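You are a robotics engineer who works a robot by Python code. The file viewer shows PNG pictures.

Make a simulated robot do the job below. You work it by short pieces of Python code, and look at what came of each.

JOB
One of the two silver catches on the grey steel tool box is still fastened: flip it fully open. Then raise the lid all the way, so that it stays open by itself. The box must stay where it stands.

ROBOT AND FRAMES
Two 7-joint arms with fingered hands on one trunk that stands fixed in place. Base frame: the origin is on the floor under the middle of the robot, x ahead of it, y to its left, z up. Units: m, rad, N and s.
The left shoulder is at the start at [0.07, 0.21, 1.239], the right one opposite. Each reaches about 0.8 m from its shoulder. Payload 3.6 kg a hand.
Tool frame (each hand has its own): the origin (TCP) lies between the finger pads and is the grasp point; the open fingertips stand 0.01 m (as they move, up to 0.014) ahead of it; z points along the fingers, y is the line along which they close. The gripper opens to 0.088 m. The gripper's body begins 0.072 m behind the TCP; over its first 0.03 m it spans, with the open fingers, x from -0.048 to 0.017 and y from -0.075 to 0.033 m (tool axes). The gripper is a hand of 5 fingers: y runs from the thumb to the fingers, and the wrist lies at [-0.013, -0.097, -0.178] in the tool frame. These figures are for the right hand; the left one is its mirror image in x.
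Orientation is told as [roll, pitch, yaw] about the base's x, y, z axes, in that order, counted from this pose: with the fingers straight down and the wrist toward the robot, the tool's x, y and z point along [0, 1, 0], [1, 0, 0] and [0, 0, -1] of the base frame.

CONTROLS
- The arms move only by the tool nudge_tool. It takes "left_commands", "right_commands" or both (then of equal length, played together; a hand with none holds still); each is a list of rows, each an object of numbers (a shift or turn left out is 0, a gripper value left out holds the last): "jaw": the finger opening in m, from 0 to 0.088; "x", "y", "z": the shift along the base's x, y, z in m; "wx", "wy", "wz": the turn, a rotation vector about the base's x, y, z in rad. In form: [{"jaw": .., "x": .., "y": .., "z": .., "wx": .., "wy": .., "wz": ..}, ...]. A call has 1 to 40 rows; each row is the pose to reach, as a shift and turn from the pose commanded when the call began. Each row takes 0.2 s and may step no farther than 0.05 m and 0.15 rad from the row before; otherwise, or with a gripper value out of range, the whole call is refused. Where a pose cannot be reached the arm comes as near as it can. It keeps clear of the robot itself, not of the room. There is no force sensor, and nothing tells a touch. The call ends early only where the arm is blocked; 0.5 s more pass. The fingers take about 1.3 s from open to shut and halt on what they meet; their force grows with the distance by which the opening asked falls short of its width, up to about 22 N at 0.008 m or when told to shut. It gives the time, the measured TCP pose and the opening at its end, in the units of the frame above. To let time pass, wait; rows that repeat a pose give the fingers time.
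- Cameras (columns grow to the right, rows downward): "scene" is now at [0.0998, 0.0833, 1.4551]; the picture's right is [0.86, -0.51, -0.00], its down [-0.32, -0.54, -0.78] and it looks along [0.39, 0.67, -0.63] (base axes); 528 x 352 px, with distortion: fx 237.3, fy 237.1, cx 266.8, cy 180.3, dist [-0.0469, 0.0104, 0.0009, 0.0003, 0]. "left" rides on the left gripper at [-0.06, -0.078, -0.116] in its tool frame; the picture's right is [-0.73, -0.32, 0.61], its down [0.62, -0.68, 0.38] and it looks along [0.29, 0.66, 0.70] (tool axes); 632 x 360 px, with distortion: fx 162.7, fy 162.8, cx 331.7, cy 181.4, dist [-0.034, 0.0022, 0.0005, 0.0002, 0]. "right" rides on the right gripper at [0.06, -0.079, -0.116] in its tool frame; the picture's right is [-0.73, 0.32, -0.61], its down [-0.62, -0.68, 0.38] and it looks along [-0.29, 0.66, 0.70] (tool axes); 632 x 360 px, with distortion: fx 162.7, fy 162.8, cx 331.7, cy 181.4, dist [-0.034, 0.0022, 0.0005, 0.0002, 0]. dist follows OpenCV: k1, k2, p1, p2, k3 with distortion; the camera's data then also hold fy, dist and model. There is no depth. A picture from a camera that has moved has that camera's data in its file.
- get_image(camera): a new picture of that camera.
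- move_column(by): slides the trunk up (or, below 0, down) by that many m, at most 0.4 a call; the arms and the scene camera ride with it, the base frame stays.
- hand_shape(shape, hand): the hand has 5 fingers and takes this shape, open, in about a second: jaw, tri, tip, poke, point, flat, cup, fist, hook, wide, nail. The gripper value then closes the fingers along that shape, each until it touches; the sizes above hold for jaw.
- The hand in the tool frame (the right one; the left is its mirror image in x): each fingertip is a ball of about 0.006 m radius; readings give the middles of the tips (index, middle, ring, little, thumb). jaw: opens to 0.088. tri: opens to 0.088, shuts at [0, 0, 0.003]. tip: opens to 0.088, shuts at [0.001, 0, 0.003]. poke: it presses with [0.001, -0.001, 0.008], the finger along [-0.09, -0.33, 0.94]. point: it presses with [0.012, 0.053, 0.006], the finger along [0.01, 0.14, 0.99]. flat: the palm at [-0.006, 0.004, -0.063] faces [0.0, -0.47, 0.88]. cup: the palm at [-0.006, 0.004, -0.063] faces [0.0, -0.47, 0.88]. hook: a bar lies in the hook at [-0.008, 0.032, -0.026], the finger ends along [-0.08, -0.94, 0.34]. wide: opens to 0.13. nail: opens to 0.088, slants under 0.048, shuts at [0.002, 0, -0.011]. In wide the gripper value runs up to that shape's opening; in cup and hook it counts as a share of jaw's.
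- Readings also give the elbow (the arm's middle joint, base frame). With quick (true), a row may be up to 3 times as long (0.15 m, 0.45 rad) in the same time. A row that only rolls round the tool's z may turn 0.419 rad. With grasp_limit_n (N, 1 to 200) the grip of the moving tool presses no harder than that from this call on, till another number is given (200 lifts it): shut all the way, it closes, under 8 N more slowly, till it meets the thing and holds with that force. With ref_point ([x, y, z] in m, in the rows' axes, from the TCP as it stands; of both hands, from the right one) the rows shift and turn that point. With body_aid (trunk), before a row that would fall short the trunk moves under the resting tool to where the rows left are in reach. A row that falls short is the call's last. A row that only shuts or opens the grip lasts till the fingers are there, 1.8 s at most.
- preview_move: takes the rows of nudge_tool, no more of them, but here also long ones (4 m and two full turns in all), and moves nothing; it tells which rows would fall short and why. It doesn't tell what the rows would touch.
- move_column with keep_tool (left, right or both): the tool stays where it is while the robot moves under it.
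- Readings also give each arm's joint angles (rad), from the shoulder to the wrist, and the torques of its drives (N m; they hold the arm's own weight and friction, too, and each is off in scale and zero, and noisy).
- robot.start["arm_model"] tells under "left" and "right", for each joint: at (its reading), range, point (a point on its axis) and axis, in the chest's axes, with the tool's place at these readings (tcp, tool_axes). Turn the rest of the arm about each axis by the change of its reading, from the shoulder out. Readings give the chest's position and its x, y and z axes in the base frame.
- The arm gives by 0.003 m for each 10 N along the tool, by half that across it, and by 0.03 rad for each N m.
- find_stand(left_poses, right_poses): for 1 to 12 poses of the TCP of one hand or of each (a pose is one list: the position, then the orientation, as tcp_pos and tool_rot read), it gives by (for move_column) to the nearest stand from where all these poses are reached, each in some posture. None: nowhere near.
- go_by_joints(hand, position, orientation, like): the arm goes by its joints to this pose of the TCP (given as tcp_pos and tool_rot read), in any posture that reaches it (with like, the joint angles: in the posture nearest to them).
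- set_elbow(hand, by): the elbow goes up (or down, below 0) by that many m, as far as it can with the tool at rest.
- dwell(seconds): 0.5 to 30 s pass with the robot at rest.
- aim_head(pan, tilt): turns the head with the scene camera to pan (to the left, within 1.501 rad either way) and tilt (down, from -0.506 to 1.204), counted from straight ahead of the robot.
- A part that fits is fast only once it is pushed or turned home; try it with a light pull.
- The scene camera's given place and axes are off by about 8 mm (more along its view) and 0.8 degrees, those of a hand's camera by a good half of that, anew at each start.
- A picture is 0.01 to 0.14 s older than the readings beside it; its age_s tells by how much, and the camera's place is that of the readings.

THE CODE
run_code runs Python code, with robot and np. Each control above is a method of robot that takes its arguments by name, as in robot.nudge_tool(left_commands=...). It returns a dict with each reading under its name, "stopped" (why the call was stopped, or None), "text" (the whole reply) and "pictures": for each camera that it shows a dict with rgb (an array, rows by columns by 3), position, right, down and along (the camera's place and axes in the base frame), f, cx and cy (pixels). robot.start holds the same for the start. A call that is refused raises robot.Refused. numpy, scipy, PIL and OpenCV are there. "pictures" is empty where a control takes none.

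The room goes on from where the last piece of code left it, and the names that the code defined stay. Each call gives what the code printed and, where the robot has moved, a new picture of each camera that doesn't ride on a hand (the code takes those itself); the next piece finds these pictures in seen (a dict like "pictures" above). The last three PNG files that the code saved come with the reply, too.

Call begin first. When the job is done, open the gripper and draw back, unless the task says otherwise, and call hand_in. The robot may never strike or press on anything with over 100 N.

Request:
begin()

```text
The code runs in /workdir/runs/start0.
clock: 0.0
left_tcp_pos: [0.3676, 0.4576, 1.3979]
left_tool_rot: [-0.001, 0.0, 0.001]
left_opening: 0.0879
left_shape: jaw
left_fingertips: [[-0.0054, 0.0491, 0.0013], [0.0091, 0.0496, 0.0036], [0.023, 0.05, -0.0003], [0.0365, 0.0479, -0.0155], [-0.0003, -0.0503, 0.0011]]
left_joint angles: [0.415, 2.234, 0.066, 1.543, 2.229, -1.41, 0.019]
left_joint torques: [1.75, 5.86, 3.87, -2.26, -0.03, 0.6, 0.0]
left_elbow: [0.0176, 0.4515, 1.4249]
right_tcp_pos: [0.4082, 0.0456, 1.3812]
right_tool_rot: [-0.001, 0.002, 0.002]
right_opening: 0.0879
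right_shape: jaw
right_fingertips: [[0.0046, 0.049, 0.0021], [-0.0092, 0.0502, 0.0033], [-0.0226, 0.0503, -0.0006], [-0.0362, 0.0478, -0.0159], [0.0005, -0.0503, 0.0008]]
right_joint angles: [2.733, 0.178, -1.866, 1.553, -1.052, 1.41, -1.887]
right_joint torques: [8.48, 2.78, 3.05, -4.47, -0.46, -0.1, -0.01]
right_elbow: [0.1986, -0.237, 1.5193]
trunk travel left (down, up): [-0.775, 0.165]
chest position: [0.0012, 0.0021, 1.2399]
chest axes: [[1.0, 0.0004, -0.0014], [-0.0004, 1.0, -0.0016], [0.0014, 0.0016, 1.0]]
head pan, tilt: [1.038, 0.677]
at 0 s; pictures: scene
```

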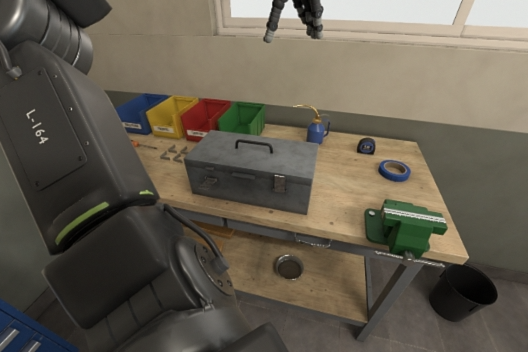

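```python
from PIL import Image
import cv2, json
print(robot.start.keys())
print(json.dumps(robot.start['arm_model'], default=str)[:4000])
def save(p,name,scale=2,crop=None):
    im=Image.fromarray(np.asarray(p['rgb']).astype(np.uint8))
    if crop: im=im.crop(crop)
    im=im.resize((int(im.width*scale),int(im.height*scale)),Image.LANCZOS)
    im.save(name)
s=robot.get_image(camera='scene')
print(s['text'])
p=s['pictures']['scene']
print({k:v for k,v in p.items() if k!='rgb'})
save(p,'s.png',5,(160,100,360,240))
l=robot.get_image(camera='left'); save(l['pictures']['left'],'l.png')
r=robot.get_image(camera='right'); save(r['pictures']['right'],'r.png')
```

```text
dict_keys(['stopped', 'text', 'clock', 'left_tcp_pos', 'left_tool_rot', 'left_opening', 'left_shape', 'left_fingertips', 'left_joint angles', 'left_joint torques', 'left_elbow', 'right_tcp_pos', 'right_tool_rot', 'right_opening', 'right_shape', 'right_fingertips', 'right_joint angles', 'right_joint torques', 'right_elbow', 'trunk travel left (down, up)', 'chest position', 'chest axes', 'head pan, tilt', 'pictures', 'arm_model'])
{"left": {"at": [0.41556, 2.23472, 0.06702, 1.54217, 2.22931, -1.4104, 0.01885], "range": [[-1.15192, 2.96706], [-0.40143, 2.56563], [-2.56563, 2.56563], [0.03491, 2.51327], [-2.86234, 2.86234], [-1.41372, 1.41372], [-3.00197, 3.00197]], "point": [[0.0683, 0.1404, 0.0005], [0.0683, 0.2083, 0.0006], [0.0453, 0.2807, 0.0525], [0.0176, 0.4484, 0.187], [0.092, 0.4695, 0.2467], [0.2669, 0.4657, 0.3394], [0.3001, 0.4658, 0.2955]], "axis": [[0.0, -1.0, -0.0016], [0.9143, -0.0006, 0.405], [0.2495, -0.7867, -0.5647], [0.3795, 0.6159, -0.6904], [-0.8834, 0.0194, -0.4683], [-0.0147, -0.9998, -0.0137], [-0.6035, -0.002, 0.7974]], "slides": [false, false, false, false, false, false, false], "tcp": [0.3642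, 0.4535, 0.1617], "tool_axes": [[-0.0004, 1.0, 0.0023], [1.0, 0.0004, 0.0021], [0.0021, 0.0023, -1.0]]}, "right": {"at": [2.73319, 0.17837, -1.86488, 1.55282, -1.05261, 1.40988, -1.88618], "range": [[-1.15192, 2.96706], [-0.40143, 2.56563], [-2.56563, 2.56563], [0.03491, 2.51327], [-2.86234, 2.86234], [-1.41372, 1.41372], [-3.00197, 3.00197]], "point": [[0.0683, -0.1443, 0.0], [0.0683, -0.2123, -0.0001], [0.1041, -0.2287, 0.083], [0.1975, -0.2397, 0.2783], [0.2403, -0.158, 0.3101], [0.3078, 0.0278, 0.3217], [0.3409, 0.028, 0.2779]], "axis": [[0.0, -1.0, -0.0016], [0.9183, 0.0006, -0.3958], [0.3895, -0.1789, 0.9035], [-0.8585, 0.2846, 0.4265], [0.3404, 0.9384, 0.0589], [-0.7584, 0.311, -0.5728], [0.6032, 0.0021, -0.7976]], "slides": [false, false, false, false, false, false, false], "tcp": [0.4049, 0.0409, 0.1441], "tool_axes": [[-0.0005, 1.0, 0.0023], [1.0, 0.0005, 0.0018], [0.0018, 0.0023, -1.0]]}}
taken
{'position': array([0.0998, 0.0833, 1.4551]), 'right': array([ 8.615e-01, -5.078e-01, -4.000e-04]), 'down': array([-0.3193, -0.541 , -0.7781]), 'along': array([ 0.3949,  0.6704, -0.6282]), 'f': 237.3, 'cx': 266.8, 'cy': 180.3, 'fy': 237.1, 'dist': array([-0.0469,  0.0104,  0.0009,  0.0003,  0.    ]), 'model': 'radial', 'age_s': 0.024}
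at 0 s; pictures: s.png, l.png, r.png
```

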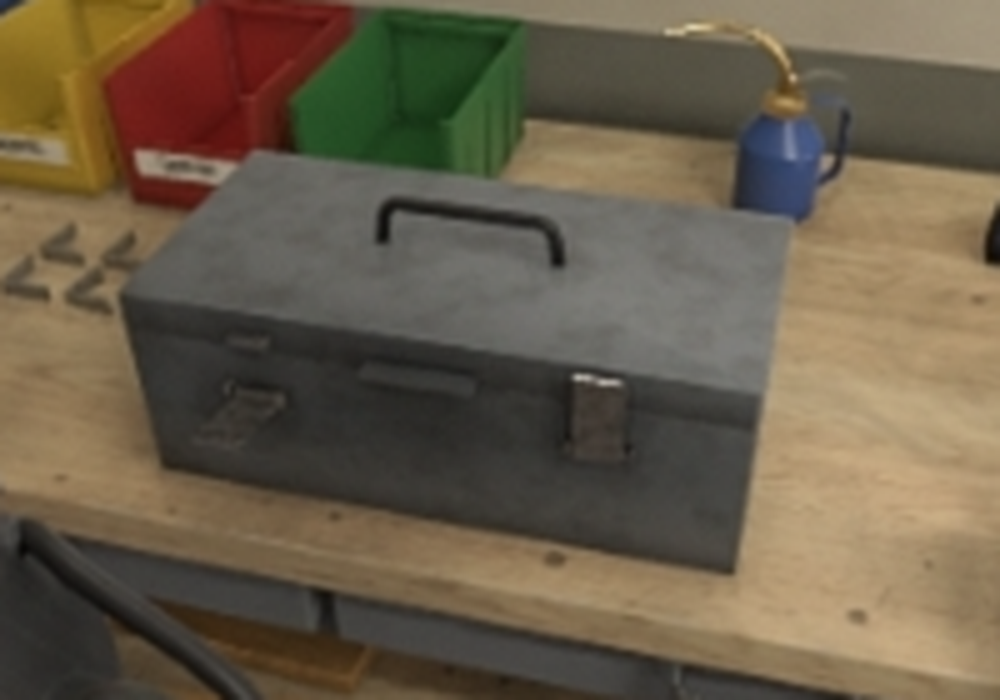

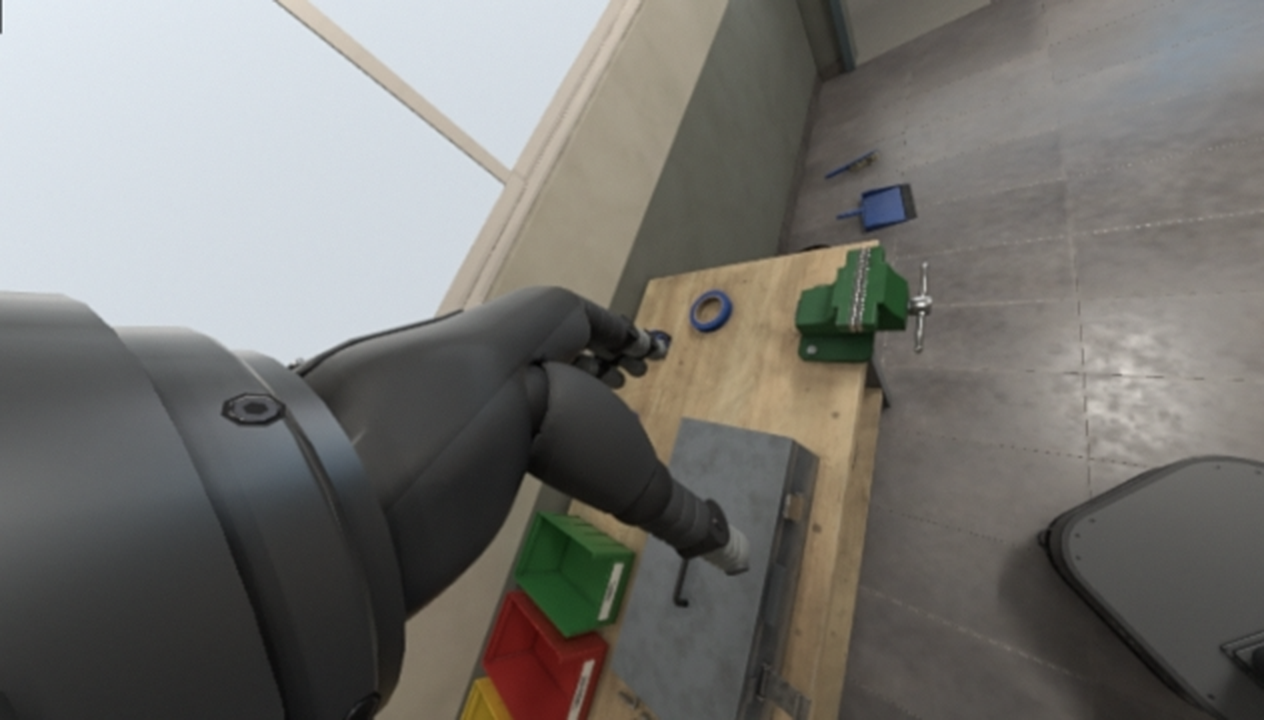

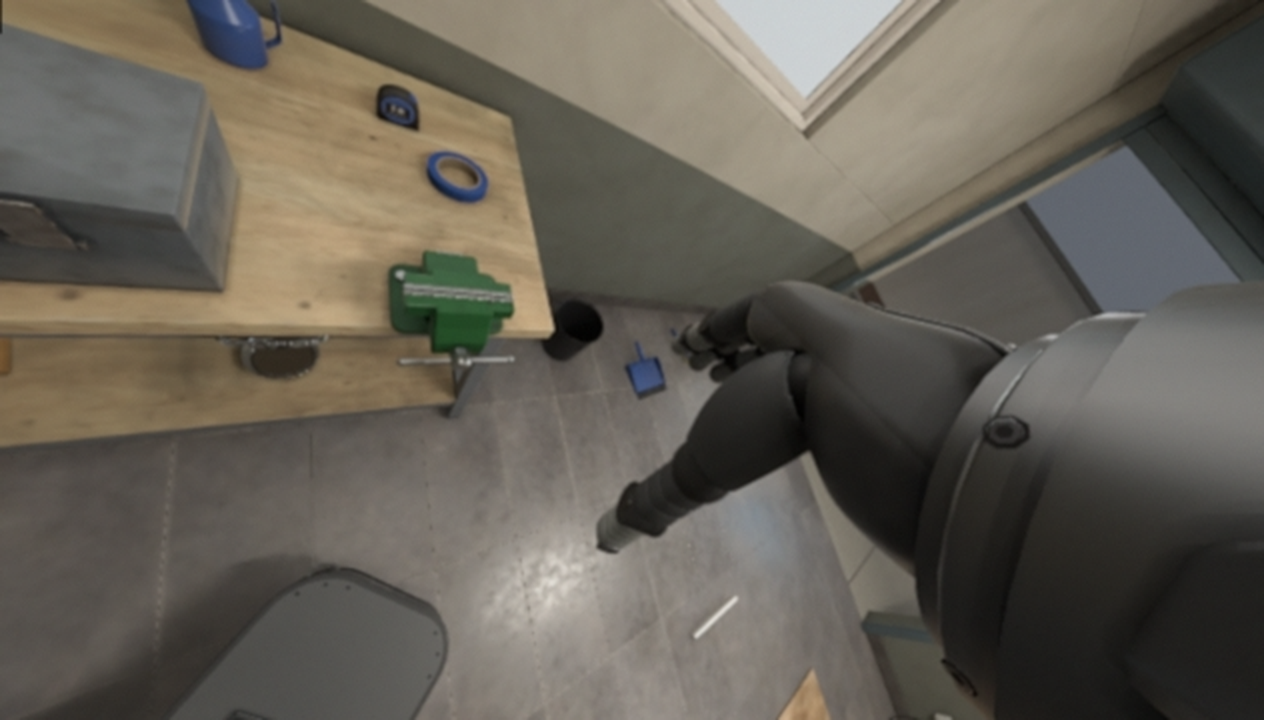

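```python
from scipy.spatial.transform import Rotation as Rot
def K(p): return np.array([[p['f'],0,p['cx']],[0,p.get('fy',p['f']),p['cy']],[0,0,1.]])
def ray(p,u,v):
    x=cv2.undistortPointsIter(np.array([[[u,v]]],float),K(p),np.array(p['dist'],float),None,None,(3,100,1e-9))[0,0]
    d=x[0]*np.array(p['right'])+x[1]*np.array(p['down'])+np.array(p['along'])
    return np.array(p['position']),d/np.linalg.norm(d)
def proj(p,X):
    X=np.atleast_2d(np.array(X,float))-np.array(p['position'])
    c=np.stack([X@np.array(p['right']),X@np.array(p['down']),X@np.array(p['along'])],1)
    return cv2.projectPoints(c,np.zeros(3),np.zeros(3),K(p),np.array(p['dist'],float))[0][:,0]
def tri(obs):
    A=np.zeros((3,3));b=np.zeros(3);rs=[]
    for p,u,v in obs:
        o,d=ray(p,u,v);M=np.eye(3)-np.outer(d,d);A+=M;b+=M@o;rs.append((o,M))
    X=np.linalg.solve(A,b)
    return X,[round(float(np.linalg.norm(M@(X-o))),4) for o,M in rs]
def onplane(p,u,v,n,c):
    o,d=ray(p,u,v);n=np.array(n,float);return o+d*((c-o@n)/(d@n))
np.set_printoptions(precision=4,suppress=True)
S0=p;L0=l['pictures']['left'];R0=r['pictures']['right']
def sc(x,y): return (S0,160+x/5-.5,100+y/5-.5)
def h(P,x,y): return (P,x/2-.5,y/2-.5)
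print('TFR',tri([sc(760,397),h(R0,177,218),h(L0,790,438)]))
print('TBR',tri([sc(795,220),h(R0,203,85),h(L0,683,418)]))
print('BFR',tri([sc(735,572),h(R0,222,291),h(L0,819,459)]))
print('TBL',tri([sc(252,152),h(L0,612,672)]))
print('catch',tri([sc(598,415),h(R0,35,225),h(L0,795,507)]))
print('handleL',tri([sc(382,242),h(L0,686,604)]))
```

```text
TFR (array([0.4659, 0.4656, 1.0437]), [0.0029, 0.0029, 0.0054])
TBR (array([0.604 , 0.603 , 1.0472]), [0.005, 0.0034, 0.0075])
BFR (array([0.4624, 0.4645, 0.9069]), [0.0055, 0.0057, 0.0095])
TBL (array([0.3141, 0.8688, 1.0605]), [0.0072, 0.0072])
catch (array([0.3941, 0.517 , 1.0233]), [0.002, 0.0067, 0.0086])
handleL (array([0.3473, 0.7129, 1.0532]), [0.0056, 0.0056])
at 0 s; pictures: none, as the robot has not moved
```

```python
for z in (1.04,1.045,1.05):
    c=[onplane(*sc(*q),[0,0,1],z) for q in [(760,397),(795,220),(252,152),(122,293)]]
    print(z,np.array(c)); 
    for i in range(4):
        d=c[(i+1)%4]-c[i];print('  ',np.linalg.norm(d),np.degrees(np.arctan2(d[1],d[0])))
for q in [(735,572),(163,467)]: print(onplane(*sc(*q),[0,0,1],0.905))
```

```text
1.04 [[0.4721 0.4679 1.04  ]
 [0.618  0.6103 1.04  ]
 [0.3295 0.9    1.04  ]
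 [0.1912 0.7569 1.04  ]]
   0.20385893732133376 44.29524741422907
   0.40890391508741514 134.88129155769786
   0.1990131639352772 -134.01561444087756
   0.40301696148695393 -45.81136260019287
1.045 [[0.4676 0.4633 1.045 ]
 [0.6118 0.6039 1.045 ]
 [0.3267 0.8902 1.045 ]
 [0.1901 0.7488 1.045 ]]
   0.20140339724278242 44.29524741422908
   0.4039785487288579 134.88129155769786
   0.19661599260384777 -134.01561444087758
   0.39816250519344704 -45.811362600192865
1.05 [[0.4631 0.4586 1.05  ]
 [0.6055 0.5976 1.05  ]
 [0.3239 0.8803 1.05  ]
 [0.189  0.7407 1.05  ]]
   0.19894785716423097 44.295247414229074
   0.39905318237030074 134.88129155769786
   0.19421882127241824 -134.01561444087756
   0.3933080488999398 -45.81136260019285
[0.4676 0.462  0.905 ]
[0.1864 0.7424 0.905 ]
at 0 s; pictures: none, as the robot has not moved
```

```python
R0t=np.array([[0,1,0],[1,0,0],[0,0,-1.]]).T
def rpy2R(r): return Rot.from_euler('xyz',r).as_matrix()@R0t
def R2rpy(R): return Rot.from_matrix(R@R0t.T).as_euler('xyz')
yawb=np.radians(44.5)
Bb=np.array([np.cos(yawb),np.sin(yawb),0]);Ba=np.array([np.sin(yawb),-np.cos(yawb),0]);Bz=np.array([0,0,1.])
BO=np.array([0.327,0.603,0]);BM=np.stack([Ba,Bb,Bz],1)
def W(a,b,z): return BO+BM@np.array([a,b,z])
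def B(X): return (np.array(X)-BO)@BM
last=robot.start
cmd={h_:(np.array(last[h_+'_tcp_pos']),rpy2R(last[h_+'_tool_rot'])) for h_ in('left','right')}
def sync(h_):
    cmd[h_]=(np.array(last[h_+'_tcp_pos']),rpy2R(last[h_+'_tool_rot']))
def mkrows(h_,poses,step=0.03,rstep=0.1,jaw=None):
    p0,Rs=cmd[h_];pc,Rc=p0,Rs;rows=[]
    for P,R in poses:
        P=np.array(P,float)
        rv=Rot.from_matrix(R@Rc.T).as_rotvec()
        n=max(1,int(np.ceil(max(np.linalg.norm(P-pc)/step,np.linalg.norm(rv)/rstep)-1e-6)))
        for i in range(1,n+1):
            pp=pc+(P-pc)*i/n;RR=Rot.from_rotvec(rv*i/n).as_matrix()@Rc
            w=Rot.from_matrix(RR@Rs.T).as_rotvec();d=pp-p0
            row=dict(x=d[0],y=d[1],z=d[2],wx=w[0],wy=w[1],wz=w[2])
            row={k:float(v) for k,v in row.items()}
            if jaw is not None: row['jaw']=float(jaw)
            rows.append(row)
        pc,Rc=P,R
    return rows
def report(h_):
    P=np.array(last[h_+'_tcp_pos']);R=rpy2R(last[h_+'_tool_rot'])
    print(h_,'t',last['clock'],'tcpB',B(P),'err',(P-cmd[h_][0])@BM,'rerr',Rot.from_matrix(R@cmd[h_][1].T).as_rotvec()@BM,'open',last[h_+'_opening'],'stopped',last['stopped'])
    print('   q',last[h_+'_joint angles'],'tau',last[h_+'_joint torques'],'elbow',last[h_+'_elbow'])
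def move(h_,poses,step=0.03,rstep=0.1,jaw=None,quiet=False,**kw):
    global last
    rows=mkrows(h_,poses,step,rstep,jaw)
    assert len(rows)<=40,len(rows)
    last=robot.nudge_tool(**{h_+'_commands':rows},**kw)
    cmd[h_]=(np.array(poses[-1][0],float),poses[-1][1])
    if not quiet: report(h_)
    if last['stopped']:
        print(last['text']);sync(h_)
    return last
def prev(h_,poses,step=0.05,rstep=0.15):
    r=robot.preview_move(**{h_+'_commands':mkrows(h_,poses,step,rstep)});print(r['text'])
def Rbox(pitch=0,yaw=0,roll=0):
    # tool y along b, z down; roll about b, then pitch (fingers tilt toward the box) about a, then yaw about z (degrees)
    R=np.stack([-Ba,Bb,-Bz],1)
    return Rot.from_rotvec(Bz*np.radians(yaw)).as_matrix()@Rot.from_rotvec(Ba*np.radians(pitch)).as_matrix()@Rot.from_rotvec(Bb*np.radians(roll)).as_matrix()@R
print(np.linalg.det(Rbox()),R2rpy(Rbox()),Rbox(30)[:,2]@BM)
prev('left',[(W(0.07,-0.08,1.13),Rbox(0))])
prev('left',[(W(0.07,-0.08,1.13),Rbox(30))])
print(B([0.3941,0.517,1.0233]))
```

```text
1.0 [0.     0.     0.7767] [ 0.     0.5   -0.866]
every row is in reach
left fingertips at the last pose, as now bent (base frame): [[0.357, 0.527, 1.129], [0.347, 0.537, 1.128], [0.338, 0.547, 1.131], [0.327, 0.555, 1.147], [0.282, 0.461, 1.13]]
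left hand would fall short: row 6, 7 (row 6: joint 4 at its end (1 is at the shoulder); short by 0.02 m and 0.07 rad; the last pose is in reach with the trunk moved by -0.15 m; with body_aid the robot looks for a place from which the rows are in reach)
left fingertips at the last pose, as now bent (base frame): [[0.353, 0.523, 1.154], [0.344, 0.534, 1.154], [0.333, 0.543, 1.156], [0.317, 0.545, 1.169], [0.287, 0.466, 1.105]]
[ 0.1084 -0.0124  1.0233]
at 0 s; pictures: scene
```

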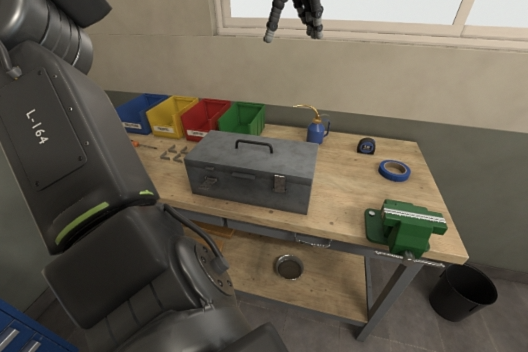

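```python
move('left',[(W(0.07,-0.08,1.13),Rbox(0))])
def pic(c): return robot.get_image(camera=c)['pictures'][c]
L1=pic('left');save(L1,'l.png')
u,v=proj(L1,W(0.108,-0.01,1.02))[0];print(u,v)
save(L1,'lz.png',8,(int(u)-60,int(v)-45,int(u)+60,int(v)+45))
```

```text
left t 3.5 tcpB [ 0.0702 -0.0817  1.13  ] err [ 0.0002 -0.0017  0.    ] rerr [ 0.004  -0.001  -0.0037] open 0.0879 stopped None
   q [0.703, 2.32, -0.841, 2.332, 1.332, -0.902, 1.26] tau [0.62, 4.98, 3.83, -1.74, -0.45, 0.22, 0.0] elbow [-0.0386, 0.4501, 1.3986]
377.16052381489766 180.773709164394
at 3 s; pictures: scene, l.png, lz.png
```

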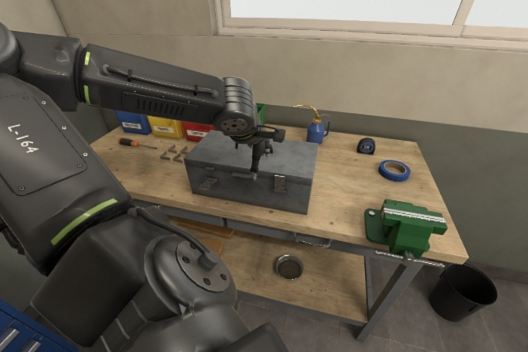

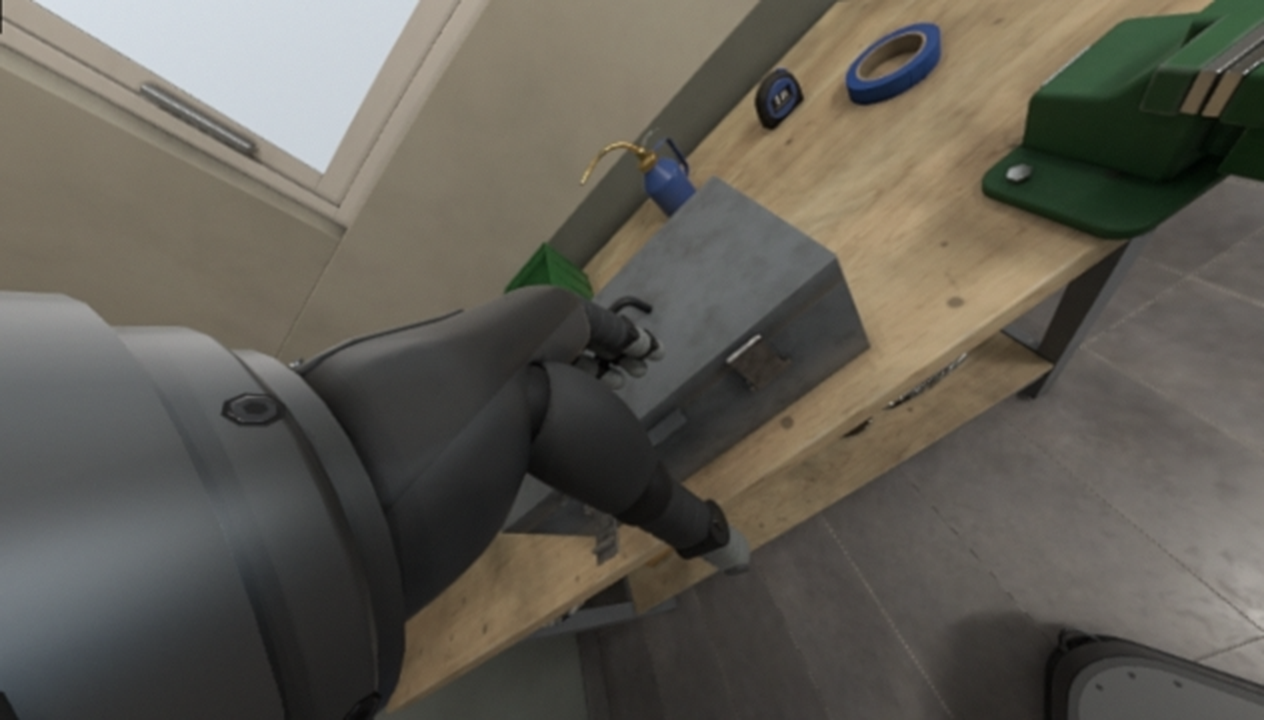

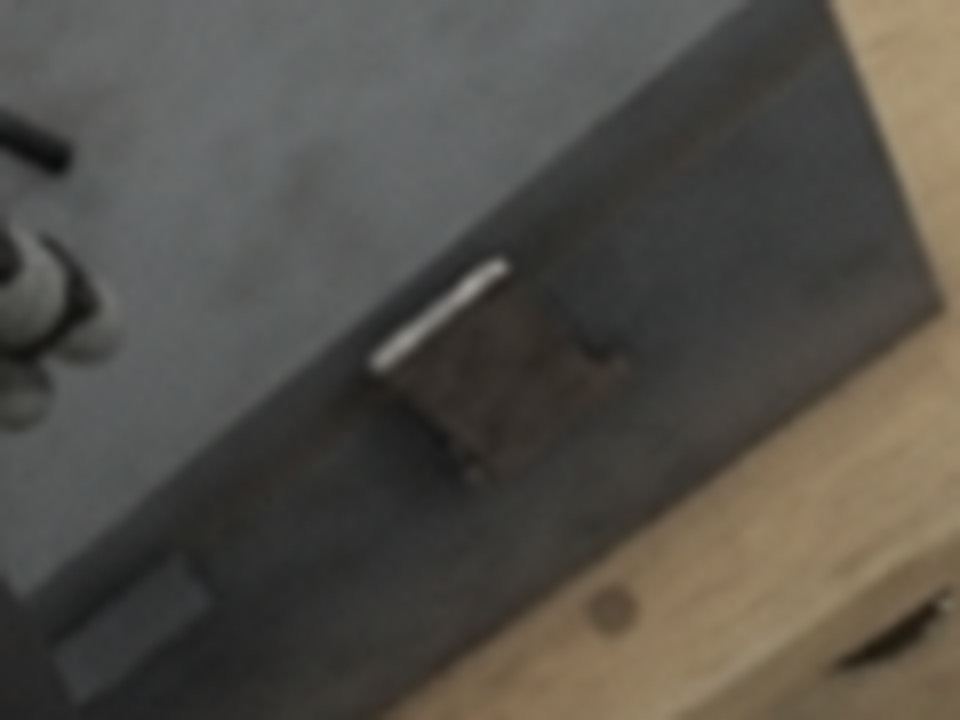

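```python
def look(X,name='lz.png',hw=60,hh=45,scale=8,c='left',gain=1.0):
    P=pic(c);u,v=proj(P,X)[0];u=int(u);v=int(v)
    P['crop']=(u-hw,v-hh,scale)
    Q=dict(P);Q['rgb']=np.clip(255*(np.asarray(P['rgb'])/255.)**(1/gain),0,255)
    save(Q,name,scale,(u-hw,v-hh,u+hw,v+hh));print('cam',B(P['position']),'crop',P['crop'])
    return P
def z(P,x,y):
    u,v,s=P['crop'];return (P,u+x/s-.5,v+y/s-.5)
L1['crop']=(377-60,180-45,8)
prev('left',[(W(0.12,0.05,1.13),Rbox(0)),(W(0.12,0.05,1.09),Rbox(0))])
move('left',[(W(0.12,0.05,1.13),Rbox(0)),(W(0.12,0.05,1.09),Rbox(0))])
L2=look(W(0.108,-0.01,1.02),gain=1.5);save(L2,'l.png')
```

```text
every row is in reach
left fingertips at the last pose, as now bent (base frame): [[0.484, 0.582, 1.089], [0.475, 0.593, 1.088], [0.465, 0.603, 1.091], [0.455, 0.611, 1.107], [0.41, 0.516, 1.09]]
left t 5.4 tcpB [0.1204 0.0501 1.0899] err [ 0.0004  0.0001 -0.0001] rerr [-0.003   0.     -0.0017] open 0.0879 stopped None
   q [0.293, 1.824, -0.403, 1.838, 1.194, -1.072, 1.133] tau [3.78, 7.54, 4.84, -0.52, -0.46, 0.31, 0.02] elbow [0.0798, 0.5085, 1.3093]
cam [ 0.1801 -0.0292  1.2061] crop (325, 237, 8)
at 5 s; pictures: scene, lz.png, l.png
```

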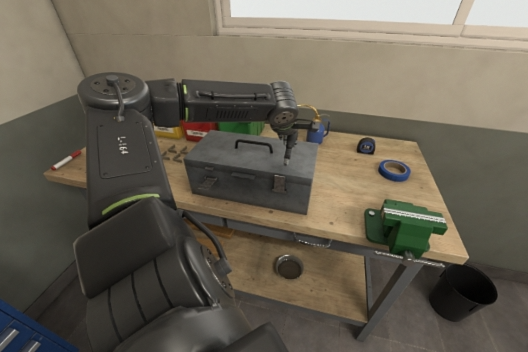

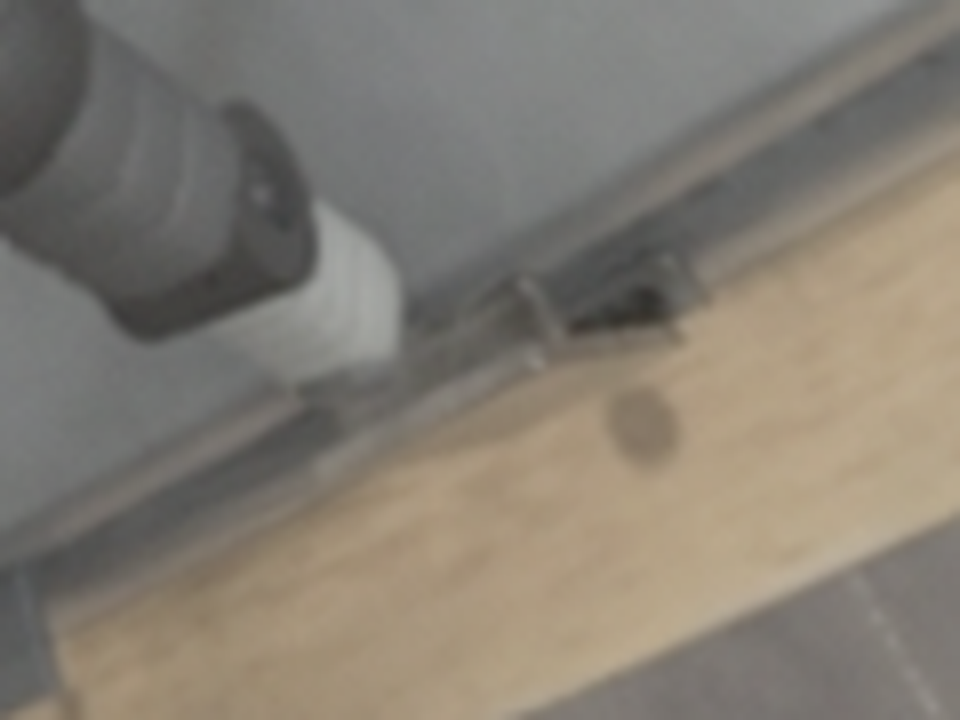

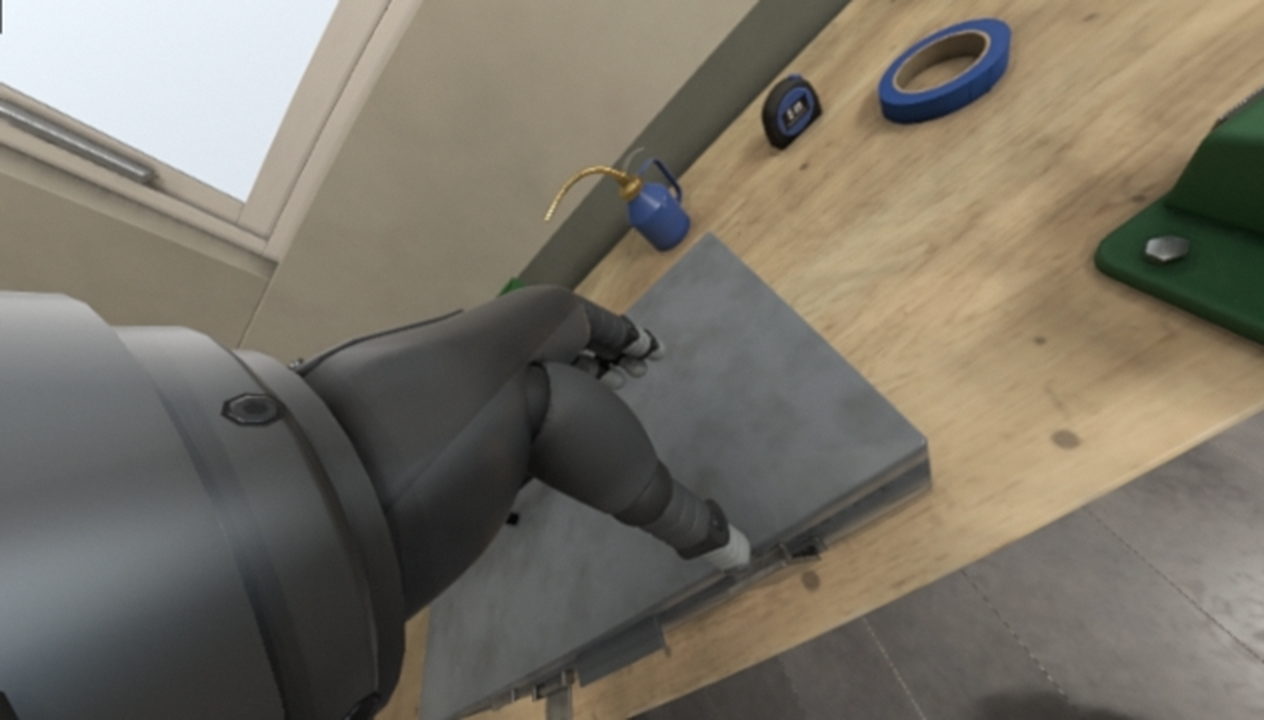

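```python
def virt(P,X,name,fov=0.05,N=800,up=Bz,gain=1.5,marks=None):
    # virtual pinhole view from P's position, centred on X, half-size fov (m) at X
    o=np.array(P['position']);d=np.array(X)-o;D=np.linalg.norm(d);d/=D
    r=np.cross(d,up);r/=np.linalg.norm(r);dn=np.cross(d,r)
    g=(np.arange(N)-N/2+.5)/(N/2)*fov
    xx,yy=np.meshgrid(g,g)
    pts=np.array(X)+xx[...,None]*r+yy[...,None]*dn
    uv=proj(P,pts.reshape(-1,3)).reshape(N,N,2).astype(np.float32)
    im=cv2.remap(np.asarray(P['rgb']).astype(np.uint8),uv[...,0],uv[...,1],cv2.INTER_CUBIC)
    im=np.clip(255*(im/255.)**(1/gain),0,255).astype(np.uint8)
    V=dict(position=o,right=r,down=dn,along=d,f=D*N/2/fov,cx=N/2-.5,cy=N/2-.5,dist=np.zeros(5),rgb=im)
    im=im.copy()
    if marks is not None:
        for seg in marks:
            q=proj(V,np.array(seg)).round().astype(np.int32)
            if len(q)==1: cv2.circle(im,tuple(int(t) for t in q[0]),3,(255,0,0),-1)
            else: cv2.polylines(im,[q],False,(255,0,0),1)
    if name: Image.fromarray(im).save(name)
    V['drawn']=im
    return V
for nm,o in [('TFR',[h(L1,836,257),h(L2,926,439)]),('TBR',[h(L1,715,177),h(L2,709,232)]),('BFR',[h(L1,869,347),h(L2,931,488)]),('knot',[h(L1,955,302),h(L2,1066,439)]),('knot2',[h(L1,787,423),h(L2,810,580)])]:
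    X,e=tri(o);print(nm,B(X),e)
for nm,o in [('ctopR',[z(L1,503,262),z(L2,538,356)]),('ctopL',[z(L1,374,365),z(L2,315,465)]),('pinR',[z(L1,625,362),z(L2,705,295)])]:
    X,e=tri(o);print(nm,B(X),e)
# closer view: hand in front of the box, low
prev('left',[(W(0.10,-0.10,1.11),Rbox(0)),(W(0.12,-0.085,0.98),Rbox(0))])
prev('left',[(W(0.10,-0.10,1.11),Rbox(0)),(W(0.12,-0.085,1.0),Rbox(0,45))])
prev('left',[(W(0.10,-0.10,1.11),Rbox(0)),(W(0.12,-0.085,1.0),Rbox(0,90))])
```

```text
TFR [ 0.1992 -0.0006  1.0471] [0.0009, 0.0009]
TBR [0.1982 0.2071 1.0399] [0.0004, 0.0004]
BFR [ 0.1966 -0.0031  0.9063] [0.0008, 0.0008]
knot [ 0.2755 -0.016   0.9052] [0.0008, 0.0008]
knot2 [ 0.086  -0.0173  0.9023] [0.0005, 0.0005]
ctopR [ 0.1252 -0.0139  1.0495] [0.0004, 0.0004]
ctopL [ 0.0951 -0.013   1.0484] [0.0004, 0.0004]
pinR [ 0.1303 -0.0112  0.991 ] [0.0007, 0.0007]
every row is in reach
left fingertips at the last pose, as now bent (base frame): [[0.388, 0.488, 0.979], [0.379, 0.498, 0.978], [0.369, 0.508, 0.981], [0.359, 0.516, 0.997], [0.314, 0.422, 0.98]]
every row is in reach
left fingertips at the last pose, as now bent (base frame): [[0.355, 0.506, 0.999], [0.341, 0.507, 0.998], [0.327, 0.507, 1.001], [0.314, 0.505, 1.017], [0.349, 0.407, 1.0]]
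every row is in reach
left fingertips at the last pose, as now bent (base frame): [[0.319, 0.495, 0.999], [0.308, 0.486, 0.998], [0.298, 0.476, 1.001], [0.29, 0.466, 1.017], [0.385, 0.421, 1.0]]
at 5 s; pictures: scene
```

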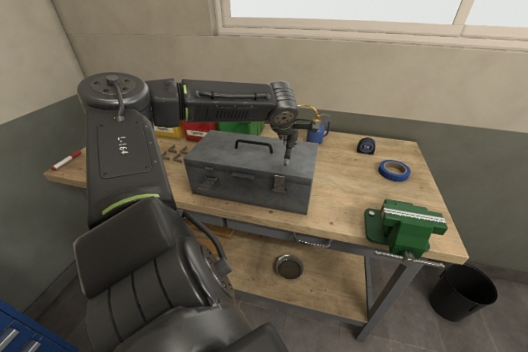

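```python
move('left',[(W(0.11,-0.10,1.11),Rbox(0)),(W(0.11,-0.10,1.06),Rbox(0,90)),(W(0.11,-0.09,0.985),Rbox(0,90))])
L3=pic('left');save(L3,'l.png');print(B(L3['position']))
V3=virt(L3,W(0.11,-0.01,1.02),'lz.png',0.05)
```

```text
left t 11.0 tcpB [ 0.1094 -0.0917  0.986 ] err [-0.0006 -0.0017  0.001 ] rerr [-0.004   0.001  -0.0045] open 0.0879 stopped None
   q [-0.637, 2.382, -0.105, 1.99, 1.817, -1.21, 2.901] tau [6.46, 3.87, 2.05, -1.06, -0.32, -0.58, 0.04] elbow [0.2224, 0.4237, 1.4005]
[ 0.1876 -0.031   1.1014]
at 11 s; pictures: scene, l.png, lz.png
```

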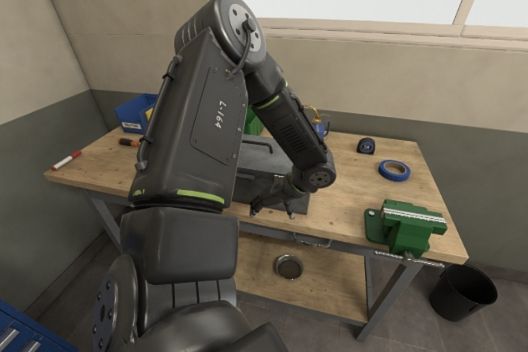

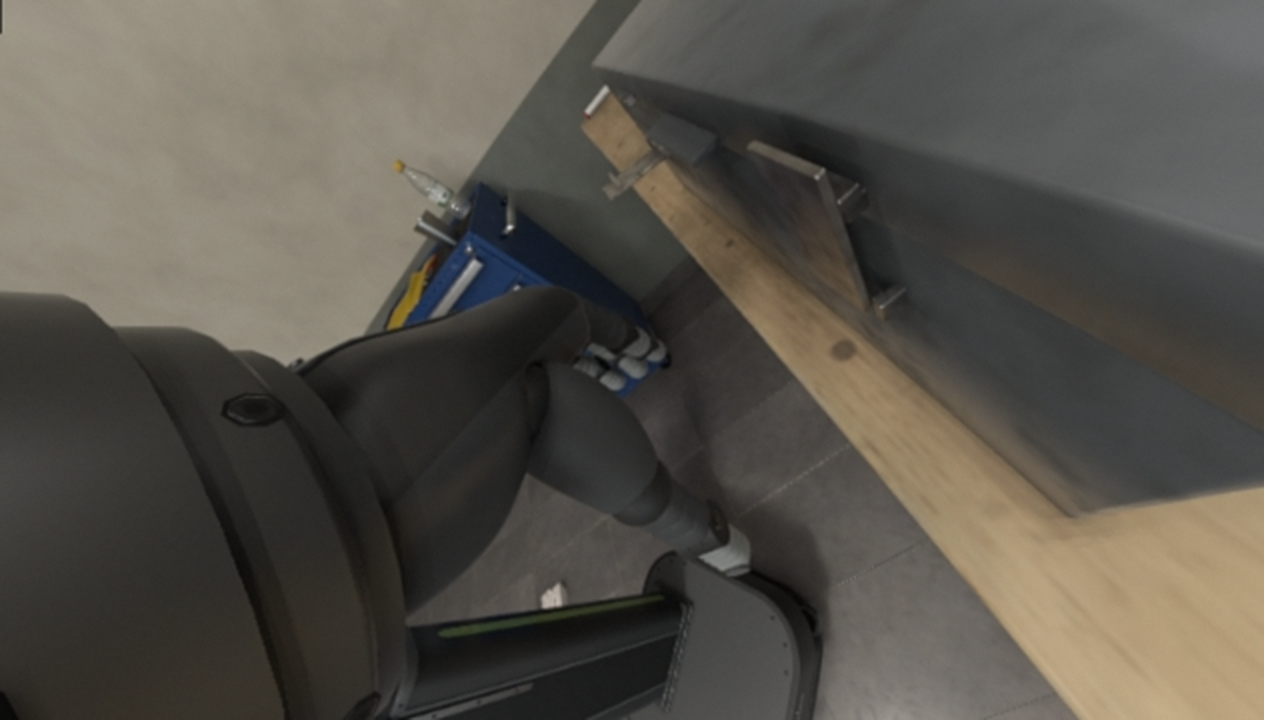

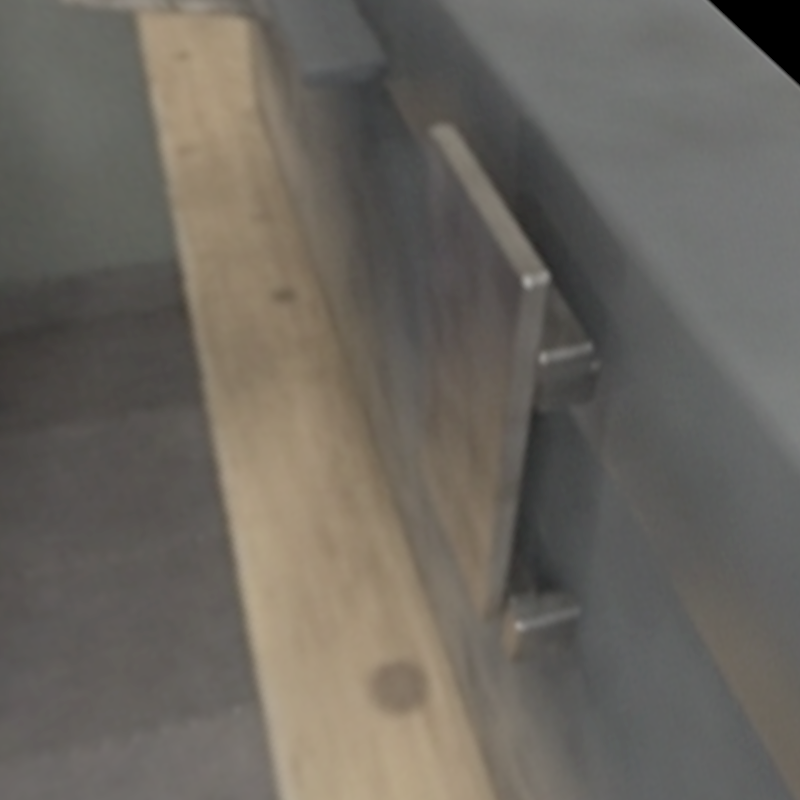

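```python
for nm,o in [('ctopR',[z(L1,503,262),z(L2,538,356),(V3,536,280)]),('ctopL',[z(L1,374,365),z(L2,315,465),(V3,441,128)]),('pinR',[z(L1,625,362),z(L2,705,295),(V3,515,627)]),
 ('hookR',[z(L2,522,282),(V3,590,346)]),('BFR',[h(L1,869,347),h(L2,931,488),h(L3,1078,516)]),('knot2',[h(L1,787,423),h(L2,810,580),h(L3,843,349)]),('TFL',[h(L1,502,531),h(L3,593,66)]),
 ('tabR',[z(L1,212,603),h(L2,664,645),(V3,305,75)]),('openTipR',[h(L1,617,553),h(L3,612,198)])]:
    X,e=tri(o);print(nm,B(X),e)
def onB(o,ax,val):
    n=BM[:,ax];return B(onplane(*o,n,val+BO@n))
for nm,q in [('top outer',(523,281)),('top inner',(550,276)),('hook top at plate',(540,356)),('hook top end',(592,346)),('keeper end',(598,368)),('keeper bottom',(590,400)),('plate bottom',(492,615))]:
    print(nm,onB((V3,*q),0,0.125))
for q in [(590,195),(700,335),(795,445),(500,85)]: print('lid edge',onB((V3,*q),2,1.046),onB((V3,*q),1,0))
for q in [(575,410),(670,580),(780,760)]: print('seam',onB((V3,*q),1,0))
```

```text
ctopR [ 0.1259 -0.0092  1.0485] [0.0031, 0.0048, 0.0076]
ctopL [ 0.0951 -0.0083  1.0469] [0.0028, 0.0047, 0.0072]
pinR [ 0.1302 -0.007   0.9915] [0.0035, 0.0045, 0.0078]
hookR [ 0.1301 -0.0029  1.0467] [0.0053, 0.0053]
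BFR [0.1989 0.0035 0.8999] [0.0034, 0.0064, 0.0095]
knot2 [ 0.0842 -0.0112  0.8943] [0.0023, 0.006, 0.0082]
TFL [-0.2174  0.0076  1.0414] [0.0034, 0.0034]
tabR [ 0.0335 -0.0143  1.0252] [0.0028, 0.0052, 0.0076]
openTipR [-0.1133 -0.0589  0.9853] [0.0047, 0.0047]
top outer [ 0.125  -0.0021  1.0483]
top inner [0.125  0.0006 1.0484]
hook top at plate [0.125  0.0008 1.0381]
hook top end [0.125  0.0065 1.0382]
keeper end [0.125  0.0077 1.0347]
keeper bottom [0.125  0.0076 1.0299]
plate bottom [ 0.125  -0.0007  0.9894]
lid edge [0.1099 0.0116 1.046 ] [ 0.131  -0.      1.0611]
lid edge [0.1339 0.012  1.046 ] [ 0.1489 -0.      1.0615]
lid edge [0.1482 0.0129 1.046 ] [ 0.1598 -0.      1.0623]
lid edge [0.0832 0.0106 1.046 ] [ 0.1099 -0.      1.0602]
seam [ 0.1351 -0.      1.0406]
seam [ 0.1542 -0.      1.0405]
seam [ 0.1695 -0.      1.0416]
at 11 s; pictures: none, as the robot has not moved
```

```python
def tool(h_='left'): return np.array(last[h_+'_tcp_pos']),rpy2R(last[h_+'_tool_rot'])
def tipsW(h_='left'):
    P,R=tool(h_);return P+np.array(last[h_+'_fingertips'])@R.T
P,R=tool()
print('cam in tool',(L3['position']-P)@R,L3['right']@R,L3['down']@R,L3['along']@R)
CAMT=dict(p=(L3['position']-P)@R,R=R.T@np.stack([L3['right'],L3['down'],L3['along']],1))
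im=np.array(Image.fromarray(L3['rgb'].astype(np.uint8)).crop((270,140,410,310)).resize((140*6,170*6),Image.LANCZOS))
for t in tipsW():
    u,v=proj(L3,t)[0];rr=0.006*163/np.dot(t-L3['position'],L3['along'])
    cv2.circle(im,(int((u+.5-270)*6),int((v+.5-140)*6)),int(rr*6),(255,0,0),1)
Image.fromarray(im).save('tips.png')
views=[L0,L1,L2,L3]
for pose in [(W(0.11,-0.10,1.04),Rbox(0,70)),(W(0.11,-0.11,1.03),Rbox(0,45)),(W(0.09,-0.11,1.02),Rbox(0,20)),(W(0.09,-0.10,1.03),Rbox(0,0)),(W(0.11,-0.08,1.09),Rbox(0,-25)),(W(0.11,-0.02,1.10),Rbox(0,-35)),(W(0.11,-0.02,1.10),Rbox(20,0)),(W(0.11,-0.02,1.10),Rbox(0,35))]:
    move('left',[pose]);views.append(pic('left'))
    if last['stopped']: break
sheet=np.concatenate([np.concatenate([v['rgb'] for v in views[4+2*i:6+2*i]],1) for i in range((len(views)-4)//2)],0)
Image.fromarray(sheet.astype(np.uint8)).save('sheet.png')
```

```text
cam in tool [-0.0606 -0.0778 -0.1157] [-0.7249 -0.3232  0.6084] [ 0.6242 -0.6815  0.3819] [0.2912 0.6566 0.6956]
left t 12.3 tcpB [ 0.1087 -0.1029  1.0397] err [-0.0013 -0.0029 -0.0003] rerr [-0.0001 -0.0032  0.0036] open 0.0879 stopped None
   q [-0.36, 2.428, -0.209, 2.197, 1.655, -1.201, 2.712] tau [5.14, 4.88, 2.29, -1.39, -0.44, -0.68, -0.01] elbow [0.1733, 0.4168, 1.4445]
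left t 13.9 tcpB [ 0.1093 -0.1106  1.0299] err [-0.0007 -0.0006 -0.0001] rerr [-0.0035  0.0035 -0.0041] open 0.0879 stopped None
   q [-0.216, 2.314, -0.307, 2.375, 1.265, -1.178, 2.553] tau [3.84, 4.81, 2.78, -0.85, -0.42, -0.67, 0.03] elbow [0.1414, 0.4419, 1.4305]
left t 15.5 tcpB [ 0.0889 -0.1117  1.0202] err [-0.0011 -0.0017  0.0002] rerr [-0.0023  0.0034 -0.0047] open 0.0879 stopped None
   q [-0.019, 2.32, -0.642, 2.47, 0.846, -0.923, 2.335] tau [3.19, 5.34, 2.21, -0.58, -0.51, -0.43, 0.04] elbow [0.0996, 0.4471, 1.4358]
left t 16.9 tcpB [ 0.0901 -0.1015  1.0316] err [ 0.0001 -0.0015  0.0016] rerr [0.002  0.004  0.0003] open 0.0879 stopped None
   q [0.126, 2.356, -0.813, 2.44, 0.672, -0.658, 2.07] tau [1.78, 5.37, 2.41, -1.37, -0.51, -0.23, 0.0] elbow [0.062, 0.4447, 1.4439]
left t 18.4 tcpB [ 0.1113 -0.0795  1.0922] err [0.0013 0.0005 0.0022] rerr [0.0045 0.0001 0.0007] open 0.0879 stopped None
   q [0.154, 2.55, -0.815, 2.304, 1.08, -0.145, 1.361] tau [2.42, 4.92, 2.2, -2.39, -0.22, 0.12, 0.01] elbow [0.0513, 0.3992, 1.4822]
left t 19.6 tcpB [ 0.112  -0.0214  1.1019] err [ 0.002  -0.0014  0.0019] rerr [-0.0042 -0.0007 -0.0008] open 0.0879 stopped None
   q [0.356, 2.234, -0.761, 2.011, 1.904, -0.435, 0.229] tau [2.42, 6.25, 3.76, -2.55, -0.08, 0.77, 0.0] elbow [0.0292, 0.4631, 1.4084]
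left t 21.8 tcpB [ 0.1099 -0.0194  1.102 ] err [-0.0001  0.0006  0.002 ] rerr [ 0.0009 -0.0028 -0.0017] open 0.0879 stopped None
   q [0.59, 2.068, -0.874, 2.356, 0.579, -1.03, 1.777] tau [1.36, 5.3, 4.29, -0.64, -0.9, -0.25, 0.04] elbow [0.0154, 0.4938, 1.3563]
left t 23.9 tcpB [ 0.1105 -0.0205  1.0999] err [ 0.0005 -0.0005 -0.0001] rerr [-0.0001  0.0036 -0.0045] open 0.0879 stopped None
   q [0.035, 2.1, -0.258, 2.073, 1.304, -1.33, 1.943] tau [3.46, 6.85, 3.95, -1.79, -0.67, -0.2, -0.01] elbow [0.0943, 0.479, 1.3884]
at 24 s; pictures: scene, tips.png, sheet.png
```

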